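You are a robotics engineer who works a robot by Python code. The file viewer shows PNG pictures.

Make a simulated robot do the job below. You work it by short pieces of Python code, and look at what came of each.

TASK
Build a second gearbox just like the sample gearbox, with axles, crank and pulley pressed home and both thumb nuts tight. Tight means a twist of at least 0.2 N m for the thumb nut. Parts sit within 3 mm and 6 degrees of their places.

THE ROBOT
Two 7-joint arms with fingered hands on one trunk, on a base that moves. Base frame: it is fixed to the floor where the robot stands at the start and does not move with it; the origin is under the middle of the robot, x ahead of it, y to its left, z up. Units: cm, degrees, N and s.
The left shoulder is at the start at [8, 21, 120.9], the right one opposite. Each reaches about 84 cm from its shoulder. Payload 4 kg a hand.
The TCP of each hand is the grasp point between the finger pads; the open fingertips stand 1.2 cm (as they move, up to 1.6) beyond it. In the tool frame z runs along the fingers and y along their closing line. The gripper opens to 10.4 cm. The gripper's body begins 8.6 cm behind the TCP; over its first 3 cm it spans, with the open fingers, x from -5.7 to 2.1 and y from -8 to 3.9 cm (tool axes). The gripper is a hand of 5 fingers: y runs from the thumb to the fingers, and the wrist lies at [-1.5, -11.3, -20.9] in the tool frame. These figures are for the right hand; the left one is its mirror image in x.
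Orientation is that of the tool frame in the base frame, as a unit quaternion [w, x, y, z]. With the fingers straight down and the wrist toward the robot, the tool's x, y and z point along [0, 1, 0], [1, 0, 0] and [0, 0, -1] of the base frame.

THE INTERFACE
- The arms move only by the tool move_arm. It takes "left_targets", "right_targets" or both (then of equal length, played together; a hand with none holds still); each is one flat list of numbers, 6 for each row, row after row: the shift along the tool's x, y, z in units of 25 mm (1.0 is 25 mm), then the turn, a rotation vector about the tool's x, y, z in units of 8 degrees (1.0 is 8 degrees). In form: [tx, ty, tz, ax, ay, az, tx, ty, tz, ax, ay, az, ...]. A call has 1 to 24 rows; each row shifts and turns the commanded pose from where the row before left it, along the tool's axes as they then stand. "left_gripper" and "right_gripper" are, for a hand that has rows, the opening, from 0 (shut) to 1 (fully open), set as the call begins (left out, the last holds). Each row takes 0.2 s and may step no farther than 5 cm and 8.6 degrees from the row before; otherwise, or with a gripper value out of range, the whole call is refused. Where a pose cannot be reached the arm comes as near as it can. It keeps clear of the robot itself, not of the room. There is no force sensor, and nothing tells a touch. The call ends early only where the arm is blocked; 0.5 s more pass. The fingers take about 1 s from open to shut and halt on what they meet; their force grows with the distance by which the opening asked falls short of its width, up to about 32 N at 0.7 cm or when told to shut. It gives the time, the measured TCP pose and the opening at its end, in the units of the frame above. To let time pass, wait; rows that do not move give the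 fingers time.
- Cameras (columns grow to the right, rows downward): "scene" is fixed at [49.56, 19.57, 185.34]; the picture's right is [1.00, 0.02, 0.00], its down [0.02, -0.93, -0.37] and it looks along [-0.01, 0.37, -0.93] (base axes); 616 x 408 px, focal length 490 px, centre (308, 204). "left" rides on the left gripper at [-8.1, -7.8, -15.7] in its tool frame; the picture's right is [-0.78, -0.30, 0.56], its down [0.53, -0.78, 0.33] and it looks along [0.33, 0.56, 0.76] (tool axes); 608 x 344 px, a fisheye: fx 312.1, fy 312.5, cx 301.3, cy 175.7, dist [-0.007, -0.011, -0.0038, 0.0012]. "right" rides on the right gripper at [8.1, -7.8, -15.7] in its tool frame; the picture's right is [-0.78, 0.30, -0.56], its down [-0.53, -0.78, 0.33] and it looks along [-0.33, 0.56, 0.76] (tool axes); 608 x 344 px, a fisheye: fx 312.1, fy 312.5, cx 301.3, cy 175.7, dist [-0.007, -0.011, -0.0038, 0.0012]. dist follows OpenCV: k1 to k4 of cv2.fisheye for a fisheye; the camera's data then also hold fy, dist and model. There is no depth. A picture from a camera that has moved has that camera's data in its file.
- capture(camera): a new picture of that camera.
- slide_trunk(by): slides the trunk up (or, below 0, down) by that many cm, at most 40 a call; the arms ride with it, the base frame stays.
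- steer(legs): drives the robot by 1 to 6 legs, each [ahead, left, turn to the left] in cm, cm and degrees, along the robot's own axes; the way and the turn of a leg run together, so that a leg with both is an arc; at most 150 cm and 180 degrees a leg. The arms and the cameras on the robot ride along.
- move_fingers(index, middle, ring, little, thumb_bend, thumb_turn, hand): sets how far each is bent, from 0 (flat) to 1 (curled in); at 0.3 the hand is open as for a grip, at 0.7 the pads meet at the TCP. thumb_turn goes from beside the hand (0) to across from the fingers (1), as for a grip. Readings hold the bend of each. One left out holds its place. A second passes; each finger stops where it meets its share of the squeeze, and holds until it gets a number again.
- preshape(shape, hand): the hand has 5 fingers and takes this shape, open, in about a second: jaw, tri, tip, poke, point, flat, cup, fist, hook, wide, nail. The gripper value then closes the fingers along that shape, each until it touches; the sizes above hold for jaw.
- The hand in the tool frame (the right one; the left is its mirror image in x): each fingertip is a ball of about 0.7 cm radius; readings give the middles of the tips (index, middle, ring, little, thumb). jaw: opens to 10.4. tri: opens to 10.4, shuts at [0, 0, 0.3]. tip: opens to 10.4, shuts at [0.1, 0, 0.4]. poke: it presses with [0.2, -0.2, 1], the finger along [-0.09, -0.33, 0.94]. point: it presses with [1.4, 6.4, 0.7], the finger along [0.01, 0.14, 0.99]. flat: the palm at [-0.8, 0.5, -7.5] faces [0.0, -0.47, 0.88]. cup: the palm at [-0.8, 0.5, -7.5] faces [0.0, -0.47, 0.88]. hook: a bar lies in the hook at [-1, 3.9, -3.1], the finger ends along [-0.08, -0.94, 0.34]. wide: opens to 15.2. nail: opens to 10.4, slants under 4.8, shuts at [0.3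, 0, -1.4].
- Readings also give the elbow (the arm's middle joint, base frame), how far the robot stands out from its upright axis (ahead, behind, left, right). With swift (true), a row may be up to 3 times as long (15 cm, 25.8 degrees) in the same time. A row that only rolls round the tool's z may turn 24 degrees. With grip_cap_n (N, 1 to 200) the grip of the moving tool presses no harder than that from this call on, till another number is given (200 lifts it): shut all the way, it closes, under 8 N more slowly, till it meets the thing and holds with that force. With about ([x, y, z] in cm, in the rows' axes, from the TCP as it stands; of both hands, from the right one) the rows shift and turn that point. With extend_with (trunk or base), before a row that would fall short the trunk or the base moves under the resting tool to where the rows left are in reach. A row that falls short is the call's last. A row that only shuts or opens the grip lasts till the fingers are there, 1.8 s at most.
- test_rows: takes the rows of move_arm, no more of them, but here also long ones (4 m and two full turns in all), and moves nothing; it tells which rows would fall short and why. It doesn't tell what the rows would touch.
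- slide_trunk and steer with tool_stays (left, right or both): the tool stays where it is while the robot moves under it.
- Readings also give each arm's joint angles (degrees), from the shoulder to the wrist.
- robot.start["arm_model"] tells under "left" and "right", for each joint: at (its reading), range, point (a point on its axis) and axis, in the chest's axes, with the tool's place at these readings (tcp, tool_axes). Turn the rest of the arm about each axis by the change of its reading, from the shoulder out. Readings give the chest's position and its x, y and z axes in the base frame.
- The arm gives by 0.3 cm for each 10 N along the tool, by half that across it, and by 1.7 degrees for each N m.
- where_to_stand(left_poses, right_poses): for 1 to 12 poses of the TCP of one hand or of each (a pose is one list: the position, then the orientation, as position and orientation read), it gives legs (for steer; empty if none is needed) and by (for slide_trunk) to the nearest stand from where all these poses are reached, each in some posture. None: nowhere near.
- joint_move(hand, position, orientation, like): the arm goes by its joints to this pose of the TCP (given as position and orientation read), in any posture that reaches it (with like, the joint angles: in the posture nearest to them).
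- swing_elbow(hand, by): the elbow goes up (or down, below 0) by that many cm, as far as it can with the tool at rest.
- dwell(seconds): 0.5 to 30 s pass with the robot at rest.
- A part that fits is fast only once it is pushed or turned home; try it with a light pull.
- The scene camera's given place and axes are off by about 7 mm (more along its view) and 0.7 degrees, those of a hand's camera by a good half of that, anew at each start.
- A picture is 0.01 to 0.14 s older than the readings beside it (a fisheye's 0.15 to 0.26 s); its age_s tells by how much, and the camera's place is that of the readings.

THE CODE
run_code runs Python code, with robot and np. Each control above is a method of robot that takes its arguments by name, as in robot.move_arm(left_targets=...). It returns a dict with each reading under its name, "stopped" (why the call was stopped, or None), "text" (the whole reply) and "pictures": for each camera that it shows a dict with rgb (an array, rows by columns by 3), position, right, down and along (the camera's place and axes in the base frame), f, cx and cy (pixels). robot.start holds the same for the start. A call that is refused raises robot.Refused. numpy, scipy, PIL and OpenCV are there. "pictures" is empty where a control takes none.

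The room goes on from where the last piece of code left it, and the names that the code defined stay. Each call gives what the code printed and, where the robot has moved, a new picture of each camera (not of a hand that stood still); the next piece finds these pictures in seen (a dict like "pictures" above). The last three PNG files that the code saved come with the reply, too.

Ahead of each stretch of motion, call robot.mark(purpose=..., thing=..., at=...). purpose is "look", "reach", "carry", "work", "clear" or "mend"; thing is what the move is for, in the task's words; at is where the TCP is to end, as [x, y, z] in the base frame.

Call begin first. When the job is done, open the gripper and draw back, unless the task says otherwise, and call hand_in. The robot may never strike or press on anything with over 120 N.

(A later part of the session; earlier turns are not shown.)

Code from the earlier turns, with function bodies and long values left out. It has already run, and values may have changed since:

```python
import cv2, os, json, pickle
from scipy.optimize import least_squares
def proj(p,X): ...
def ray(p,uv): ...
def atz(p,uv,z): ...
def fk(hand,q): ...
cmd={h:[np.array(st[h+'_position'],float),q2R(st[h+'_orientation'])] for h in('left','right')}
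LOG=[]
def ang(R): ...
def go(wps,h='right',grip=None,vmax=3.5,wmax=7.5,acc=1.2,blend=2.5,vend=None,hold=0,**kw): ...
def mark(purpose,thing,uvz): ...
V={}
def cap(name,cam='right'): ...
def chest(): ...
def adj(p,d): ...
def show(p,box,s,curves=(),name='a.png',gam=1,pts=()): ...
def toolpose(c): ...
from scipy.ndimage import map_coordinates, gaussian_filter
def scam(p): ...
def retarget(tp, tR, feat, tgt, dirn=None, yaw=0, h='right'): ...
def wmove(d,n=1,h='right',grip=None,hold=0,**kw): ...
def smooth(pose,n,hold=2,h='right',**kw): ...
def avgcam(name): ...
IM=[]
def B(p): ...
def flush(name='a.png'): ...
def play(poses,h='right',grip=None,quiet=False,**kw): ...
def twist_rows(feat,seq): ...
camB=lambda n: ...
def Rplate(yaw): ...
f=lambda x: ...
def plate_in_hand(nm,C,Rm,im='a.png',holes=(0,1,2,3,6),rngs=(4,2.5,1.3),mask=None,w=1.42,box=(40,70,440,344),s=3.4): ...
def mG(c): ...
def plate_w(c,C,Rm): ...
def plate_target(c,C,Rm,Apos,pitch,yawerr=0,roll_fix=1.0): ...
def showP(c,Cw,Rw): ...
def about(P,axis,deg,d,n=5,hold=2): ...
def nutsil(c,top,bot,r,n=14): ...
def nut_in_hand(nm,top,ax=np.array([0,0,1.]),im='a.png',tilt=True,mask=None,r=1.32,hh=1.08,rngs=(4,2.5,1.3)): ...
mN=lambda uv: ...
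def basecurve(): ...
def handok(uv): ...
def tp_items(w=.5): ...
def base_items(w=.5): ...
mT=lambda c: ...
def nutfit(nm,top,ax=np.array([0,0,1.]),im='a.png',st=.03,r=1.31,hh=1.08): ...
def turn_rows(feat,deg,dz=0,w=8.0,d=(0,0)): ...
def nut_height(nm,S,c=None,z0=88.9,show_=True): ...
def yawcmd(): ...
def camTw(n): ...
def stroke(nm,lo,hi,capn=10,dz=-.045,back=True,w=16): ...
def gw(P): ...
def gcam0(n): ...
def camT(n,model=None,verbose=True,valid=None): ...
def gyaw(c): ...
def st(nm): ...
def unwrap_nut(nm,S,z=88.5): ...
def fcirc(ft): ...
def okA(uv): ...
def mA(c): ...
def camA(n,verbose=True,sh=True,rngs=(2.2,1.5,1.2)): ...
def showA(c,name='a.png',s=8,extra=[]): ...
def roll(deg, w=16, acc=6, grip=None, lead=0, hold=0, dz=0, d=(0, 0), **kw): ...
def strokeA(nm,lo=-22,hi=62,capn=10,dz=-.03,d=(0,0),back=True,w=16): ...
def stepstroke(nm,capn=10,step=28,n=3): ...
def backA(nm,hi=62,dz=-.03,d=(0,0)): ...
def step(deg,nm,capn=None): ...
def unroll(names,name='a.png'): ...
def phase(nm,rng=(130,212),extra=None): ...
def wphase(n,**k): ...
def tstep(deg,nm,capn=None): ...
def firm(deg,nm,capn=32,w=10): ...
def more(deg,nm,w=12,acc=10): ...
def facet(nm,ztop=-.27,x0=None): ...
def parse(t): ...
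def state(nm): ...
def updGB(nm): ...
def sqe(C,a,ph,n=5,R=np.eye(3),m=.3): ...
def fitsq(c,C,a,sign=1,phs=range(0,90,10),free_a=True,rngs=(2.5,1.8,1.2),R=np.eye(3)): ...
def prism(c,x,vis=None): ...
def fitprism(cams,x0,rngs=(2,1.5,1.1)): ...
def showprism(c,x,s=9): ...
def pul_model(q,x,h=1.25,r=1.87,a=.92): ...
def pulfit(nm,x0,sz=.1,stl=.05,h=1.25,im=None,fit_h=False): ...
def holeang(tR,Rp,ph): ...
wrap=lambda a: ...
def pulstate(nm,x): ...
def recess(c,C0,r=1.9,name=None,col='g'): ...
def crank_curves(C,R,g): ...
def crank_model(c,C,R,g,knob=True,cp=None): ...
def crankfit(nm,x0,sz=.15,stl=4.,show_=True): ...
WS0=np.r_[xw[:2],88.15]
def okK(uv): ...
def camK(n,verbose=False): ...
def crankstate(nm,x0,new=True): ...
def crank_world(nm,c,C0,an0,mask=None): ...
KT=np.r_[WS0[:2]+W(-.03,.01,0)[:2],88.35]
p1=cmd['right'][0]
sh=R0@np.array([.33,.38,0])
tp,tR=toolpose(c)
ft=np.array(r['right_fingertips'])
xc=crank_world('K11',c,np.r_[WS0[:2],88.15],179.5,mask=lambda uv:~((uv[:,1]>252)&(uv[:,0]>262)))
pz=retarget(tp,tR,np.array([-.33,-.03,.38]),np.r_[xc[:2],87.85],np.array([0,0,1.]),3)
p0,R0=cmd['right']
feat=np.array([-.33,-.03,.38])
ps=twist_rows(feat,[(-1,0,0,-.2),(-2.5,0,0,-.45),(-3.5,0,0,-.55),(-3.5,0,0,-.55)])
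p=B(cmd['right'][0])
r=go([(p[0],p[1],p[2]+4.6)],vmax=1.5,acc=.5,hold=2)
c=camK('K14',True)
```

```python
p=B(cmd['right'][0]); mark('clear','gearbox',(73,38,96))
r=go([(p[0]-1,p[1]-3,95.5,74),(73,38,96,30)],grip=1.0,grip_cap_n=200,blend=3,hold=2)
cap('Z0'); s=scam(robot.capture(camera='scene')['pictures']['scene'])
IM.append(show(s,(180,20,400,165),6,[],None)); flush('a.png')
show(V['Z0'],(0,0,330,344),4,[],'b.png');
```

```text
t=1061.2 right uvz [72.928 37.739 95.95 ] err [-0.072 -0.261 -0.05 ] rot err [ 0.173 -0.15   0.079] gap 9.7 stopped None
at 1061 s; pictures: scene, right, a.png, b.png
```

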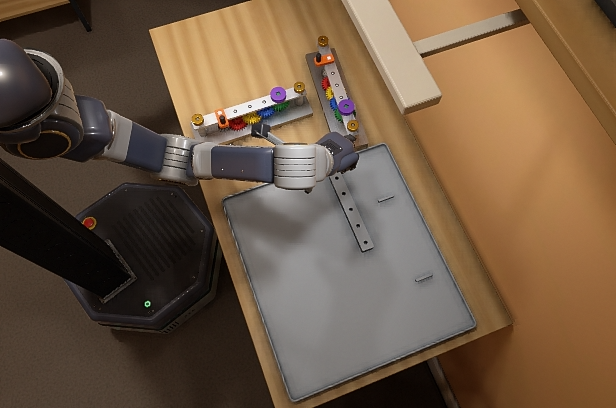

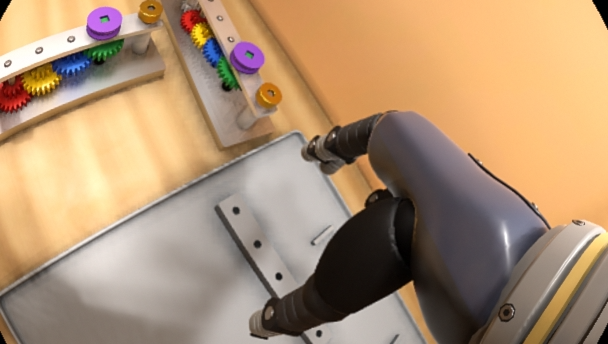

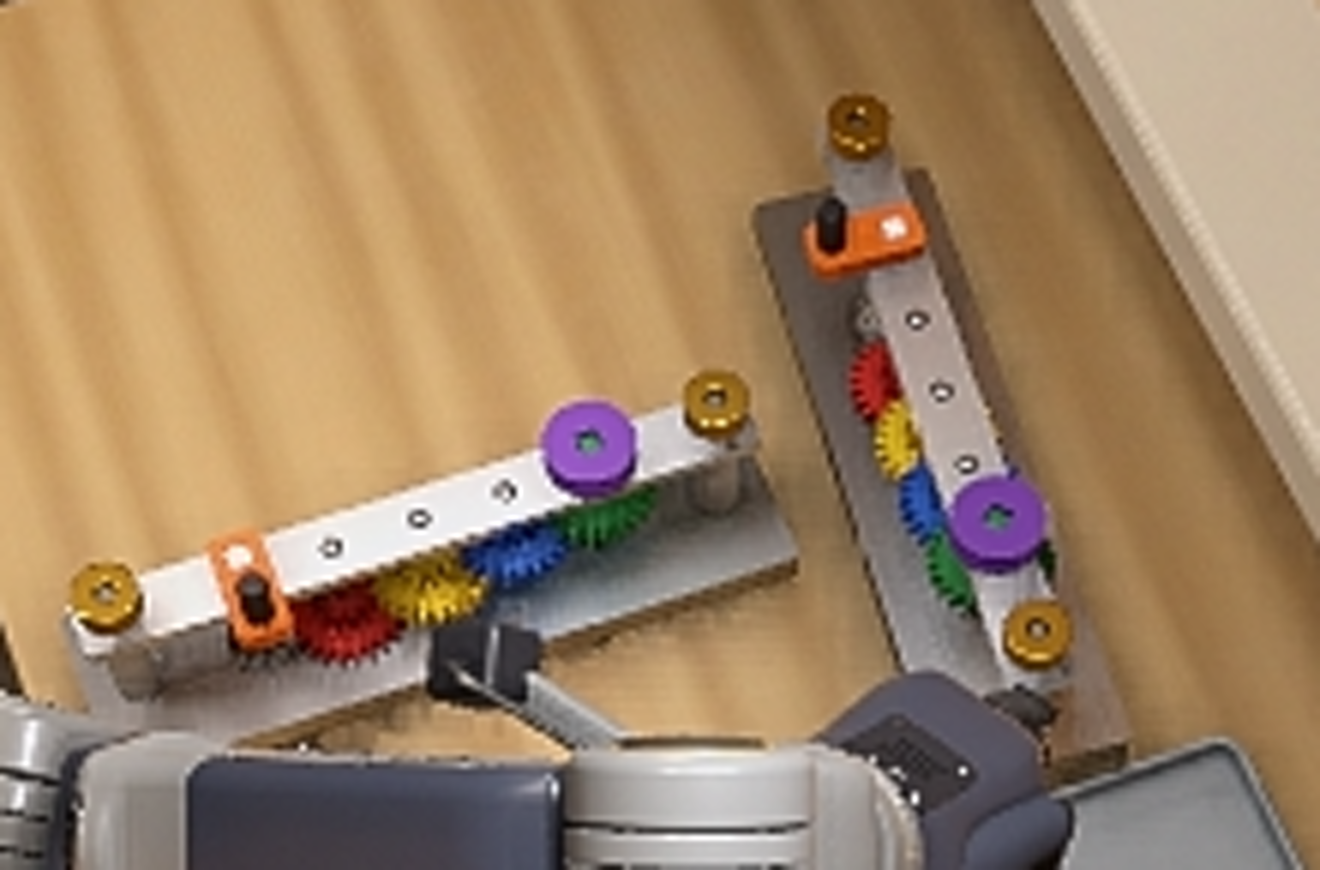

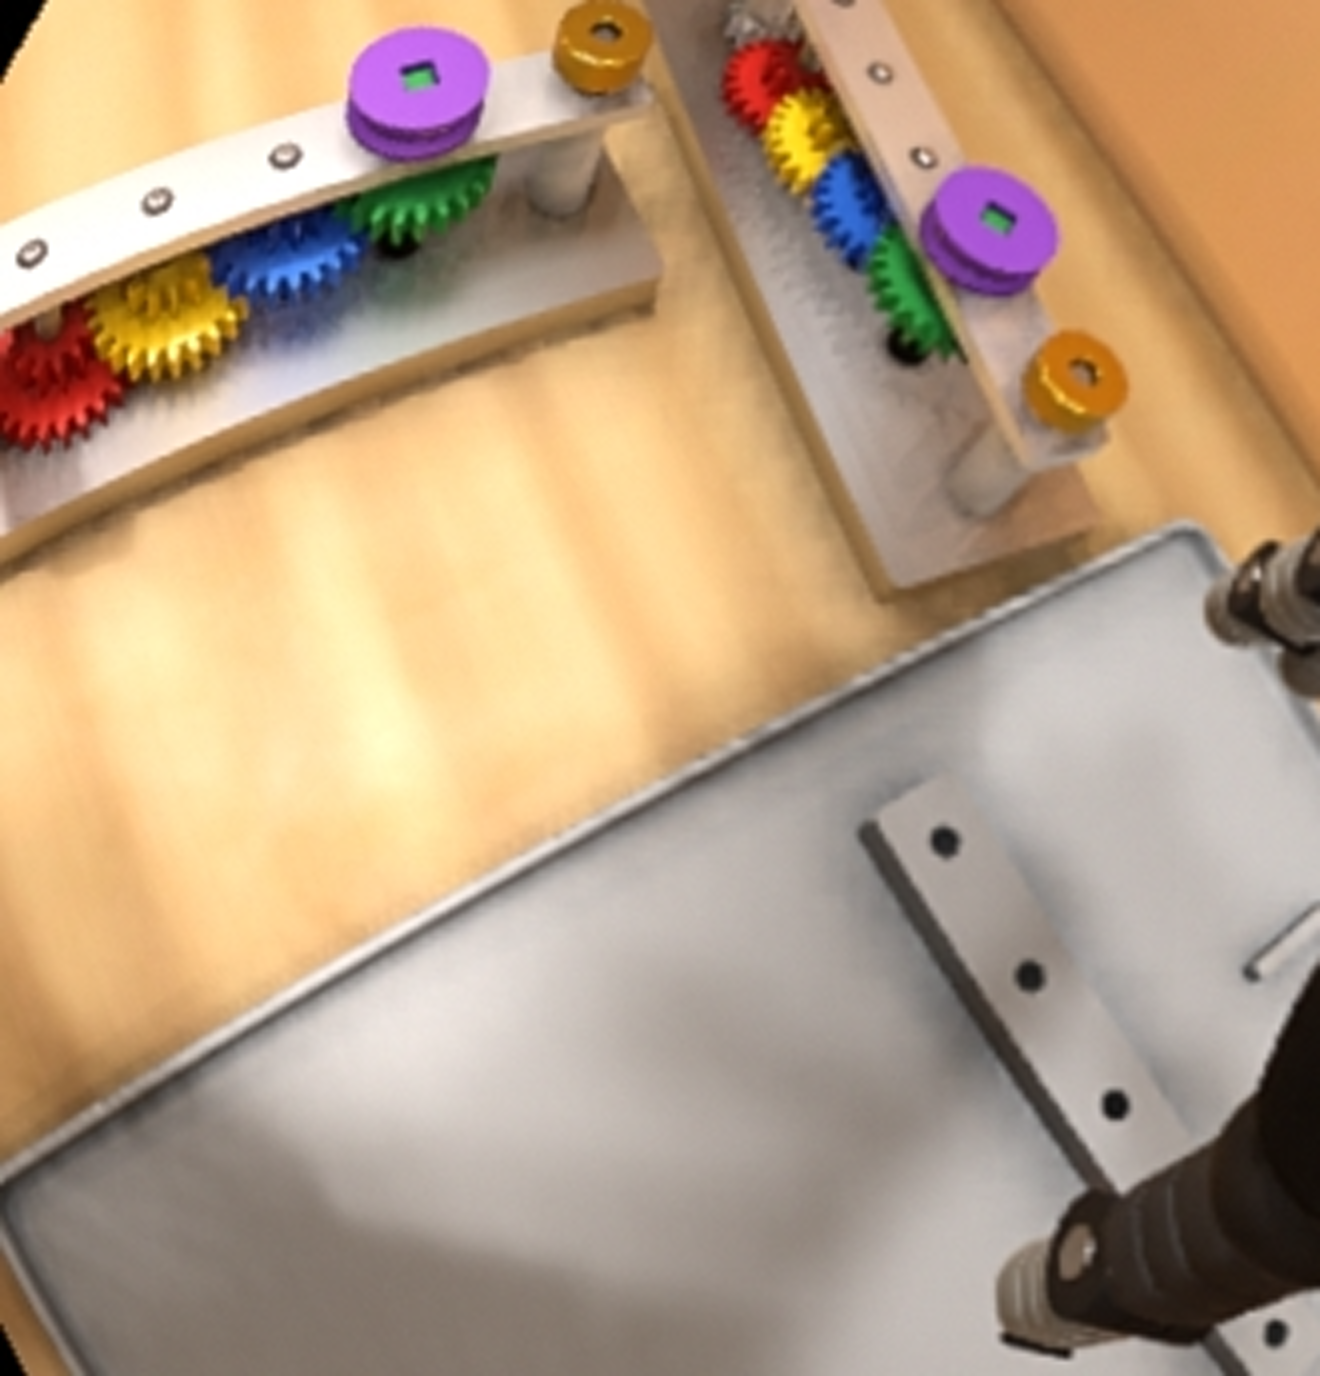

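```python
for n in ('C6','C8','B3_1','B4o'): IM.append(show(V[n],(0,0,420,344),1,[],None))
flush('a.png')
for i in range(540,549):
    o=parse(LOG[i][2]); print(i,o['time_s'],o['right_joint angles'])
```

```text
540 976.0 [  0.7  37.   31.2  68.6  -4.3 -65.7 -22.6]
541 978.7 [  0.6  36.7  31.3  68.8  -4.6 -65.8 -22.3]
542 981.0 [ 16.7  48.1  24.6  48.   17.6 -83.9 -76.3]
543 981.9 [ 16.7  48.2  24.6  48.1  17.6 -84.1 -76.2]
544 984.3 [  8.1  39.6  29.7  63.3  10.1 -74.5 -51.4]
545 985.4 [  8.   39.7  29.6  63.3   9.9 -74.1 -51. ]
546 987.5 [  7.8  39.6  29.6  63.6   9.6 -74.5 -50.5]
547 989.6 [  8.   40.2  29.2  67.9   9.4 -79.2 -49.4]
548 993.4 [ 51.   55.5  35.7  28.1   4.7 -59.7 -65.4]
at 1061 s; pictures: a.png
```

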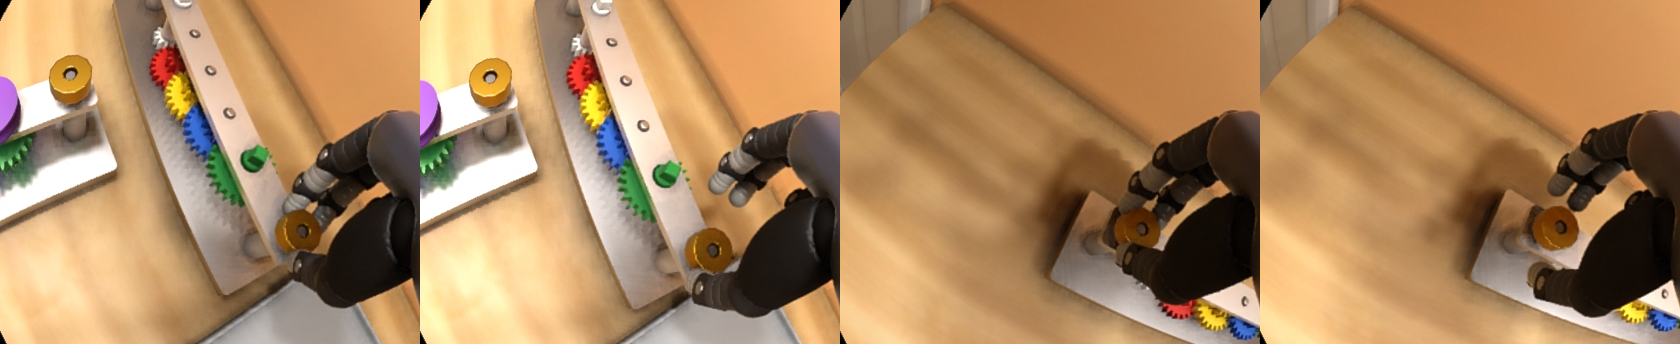

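```python
c_,CR=chest()
def fkp(q):
    o=fk('right',np.array(q)); return CR@o[0]+c_,CR@o[1]
for nm,i,j in (('B',544,546),('A',534,535),('push u (no twist)',545,546),('push u2',540,541)):
    qa=parse(LOG[i][2])['right_joint angles']; qb=parse(LOG[j][2])['right_joint angles']; pa,Ra=fkp(qa); pb,Rb_=fkp(qb)
    print(nm,'dq',qa-qb,'dp',B(pa-pb),'rot',B(ang(Ra@Rb_.T)))
def relpose(na,nb,regs):
    ca=avgcam(na); ga=cv2.cvtColor(np.ascontiguousarray(ca['rgb']),cv2.COLOR_RGB2GRAY).astype(np.float32); cb=dict(ca); gb=cv2.cvtColor(np.ascontiguousarray(V[nb]['rgb']),cv2.COLOR_RGB2GRAY).astype(np.float32)
    f=lambda g:cv2.GaussianBlur(g,(0,0),1.2)-cv2.GaussianBlur(g,(0,0),7)
    ga,gb=f(ga),f(gb); P=[];U=[]
    for poly,z in regs:
        m=np.zeros(ga.shape,np.uint8); cv2.fillPoly(m,[np.array(poly,np.int32)],1); yy,xx=np.nonzero(m); k=np.arange(0,len(xx),2)
        for x_,y_ in zip(xx[k],yy[k]):
            U.append((x_,y_)); P.append(atz(ca,(x_,y_),z) if z>0 else ca['position']-z*ray(ca,(x_,y_))/np.linalg.norm(ray(ca,(x_,y_))))
    P=np.array(P);U=np.array(U); va=ga[U[:,1],U[:,0]]
    def res(d):
        uv=proj(adj(ca,d[:6]),P); return np.r_[(map_coordinates(gb,[uv[:,1],uv[:,0]],order=1,mode='nearest')*(1+d[6])-va)/2,d[:3]/.05]
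    s=least_squares(res,np.zeros(7),loss='soft_l1',diff_step=None,x_scale=[.1]*3+[.3]*3+[.1],jac='3-point',method='trf')
    ta,Ra=toolpose(ca); tb,Rb_=toolpose(adj(ca,s.x[:6])); print(na,nb,'loaded-released: dp',B(ta-tb),'rot',B(ang(Ra@Rb_.T)),'rms %.2f'%np.sqrt(np.mean(s.fun**2)))
regsB=[([(45,5),(100,5),(108,55),(100,52),(45,52)],80.4),([(52,58),(90,58),(90,88),(52,88)],88.4),([(22,88),(48,80),(48,112),(22,120)],86.8),([(20,185),(90,150),(98,112),(118,172),(20,220)],81.7),([(20,235),(125,185),(190,310),(170,335),(50,335)],80.4),([(215,5),(250,5),(315,120),(295,135)],80.4),([(180,338),(200,325),(215,338)],82.)]
relpose('C6','C8',regsB)
regsA=[([(45,5),(85,5),(45,40),(20,45)],-90.),([(20,85),(105,15),(290,140),(215,130),(190,280),(260,335),(50,335),(10,250)],80.4),([(252,195),(262,200),(232,275),(255,290),(250,298),(212,278)],81.8)]
relpose('B3_1','B4o',regsA)
```

```text
B dq [ 0.3  0.   0.1 -0.3  0.5  0.  -0.9] dp [-0.    -0.108 -0.118] rot [ 0.151 -0.146  0.51 ]
A dq [ 0.1 -0.2  0.2  0.2  0.7  0.6 -1.2] dp [ 0.051  0.06  -0.07 ] rot [ 0.233 -0.104  0.893]
push u (no twist) dq [ 0.2  0.1  0.  -0.3  0.3  0.4 -0.5] dp [ 0.193 -0.071 -0.   ] rot [ 0.051 -0.414  0.15 ]
push u2 dq [ 0.1  0.3 -0.1 -0.2  0.3  0.1 -0.3] dp [0.213 0.142 0.204] rot [ 0.159 -0.3    0.312]
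C6 C8 loaded-released: dp [ 0.075 -0.054 -0.127] rot [ 0.104 -0.151  0.46 ] rms 0.95
B3_1 B4o loaded-released: dp [0.133 0.194 0.016] rot [0.009 0.432 2.616] rms 0.64
at 1061 s; pictures: none, as the robot has not moved
```

Request:
hand_in()

```text
Handed in.
```

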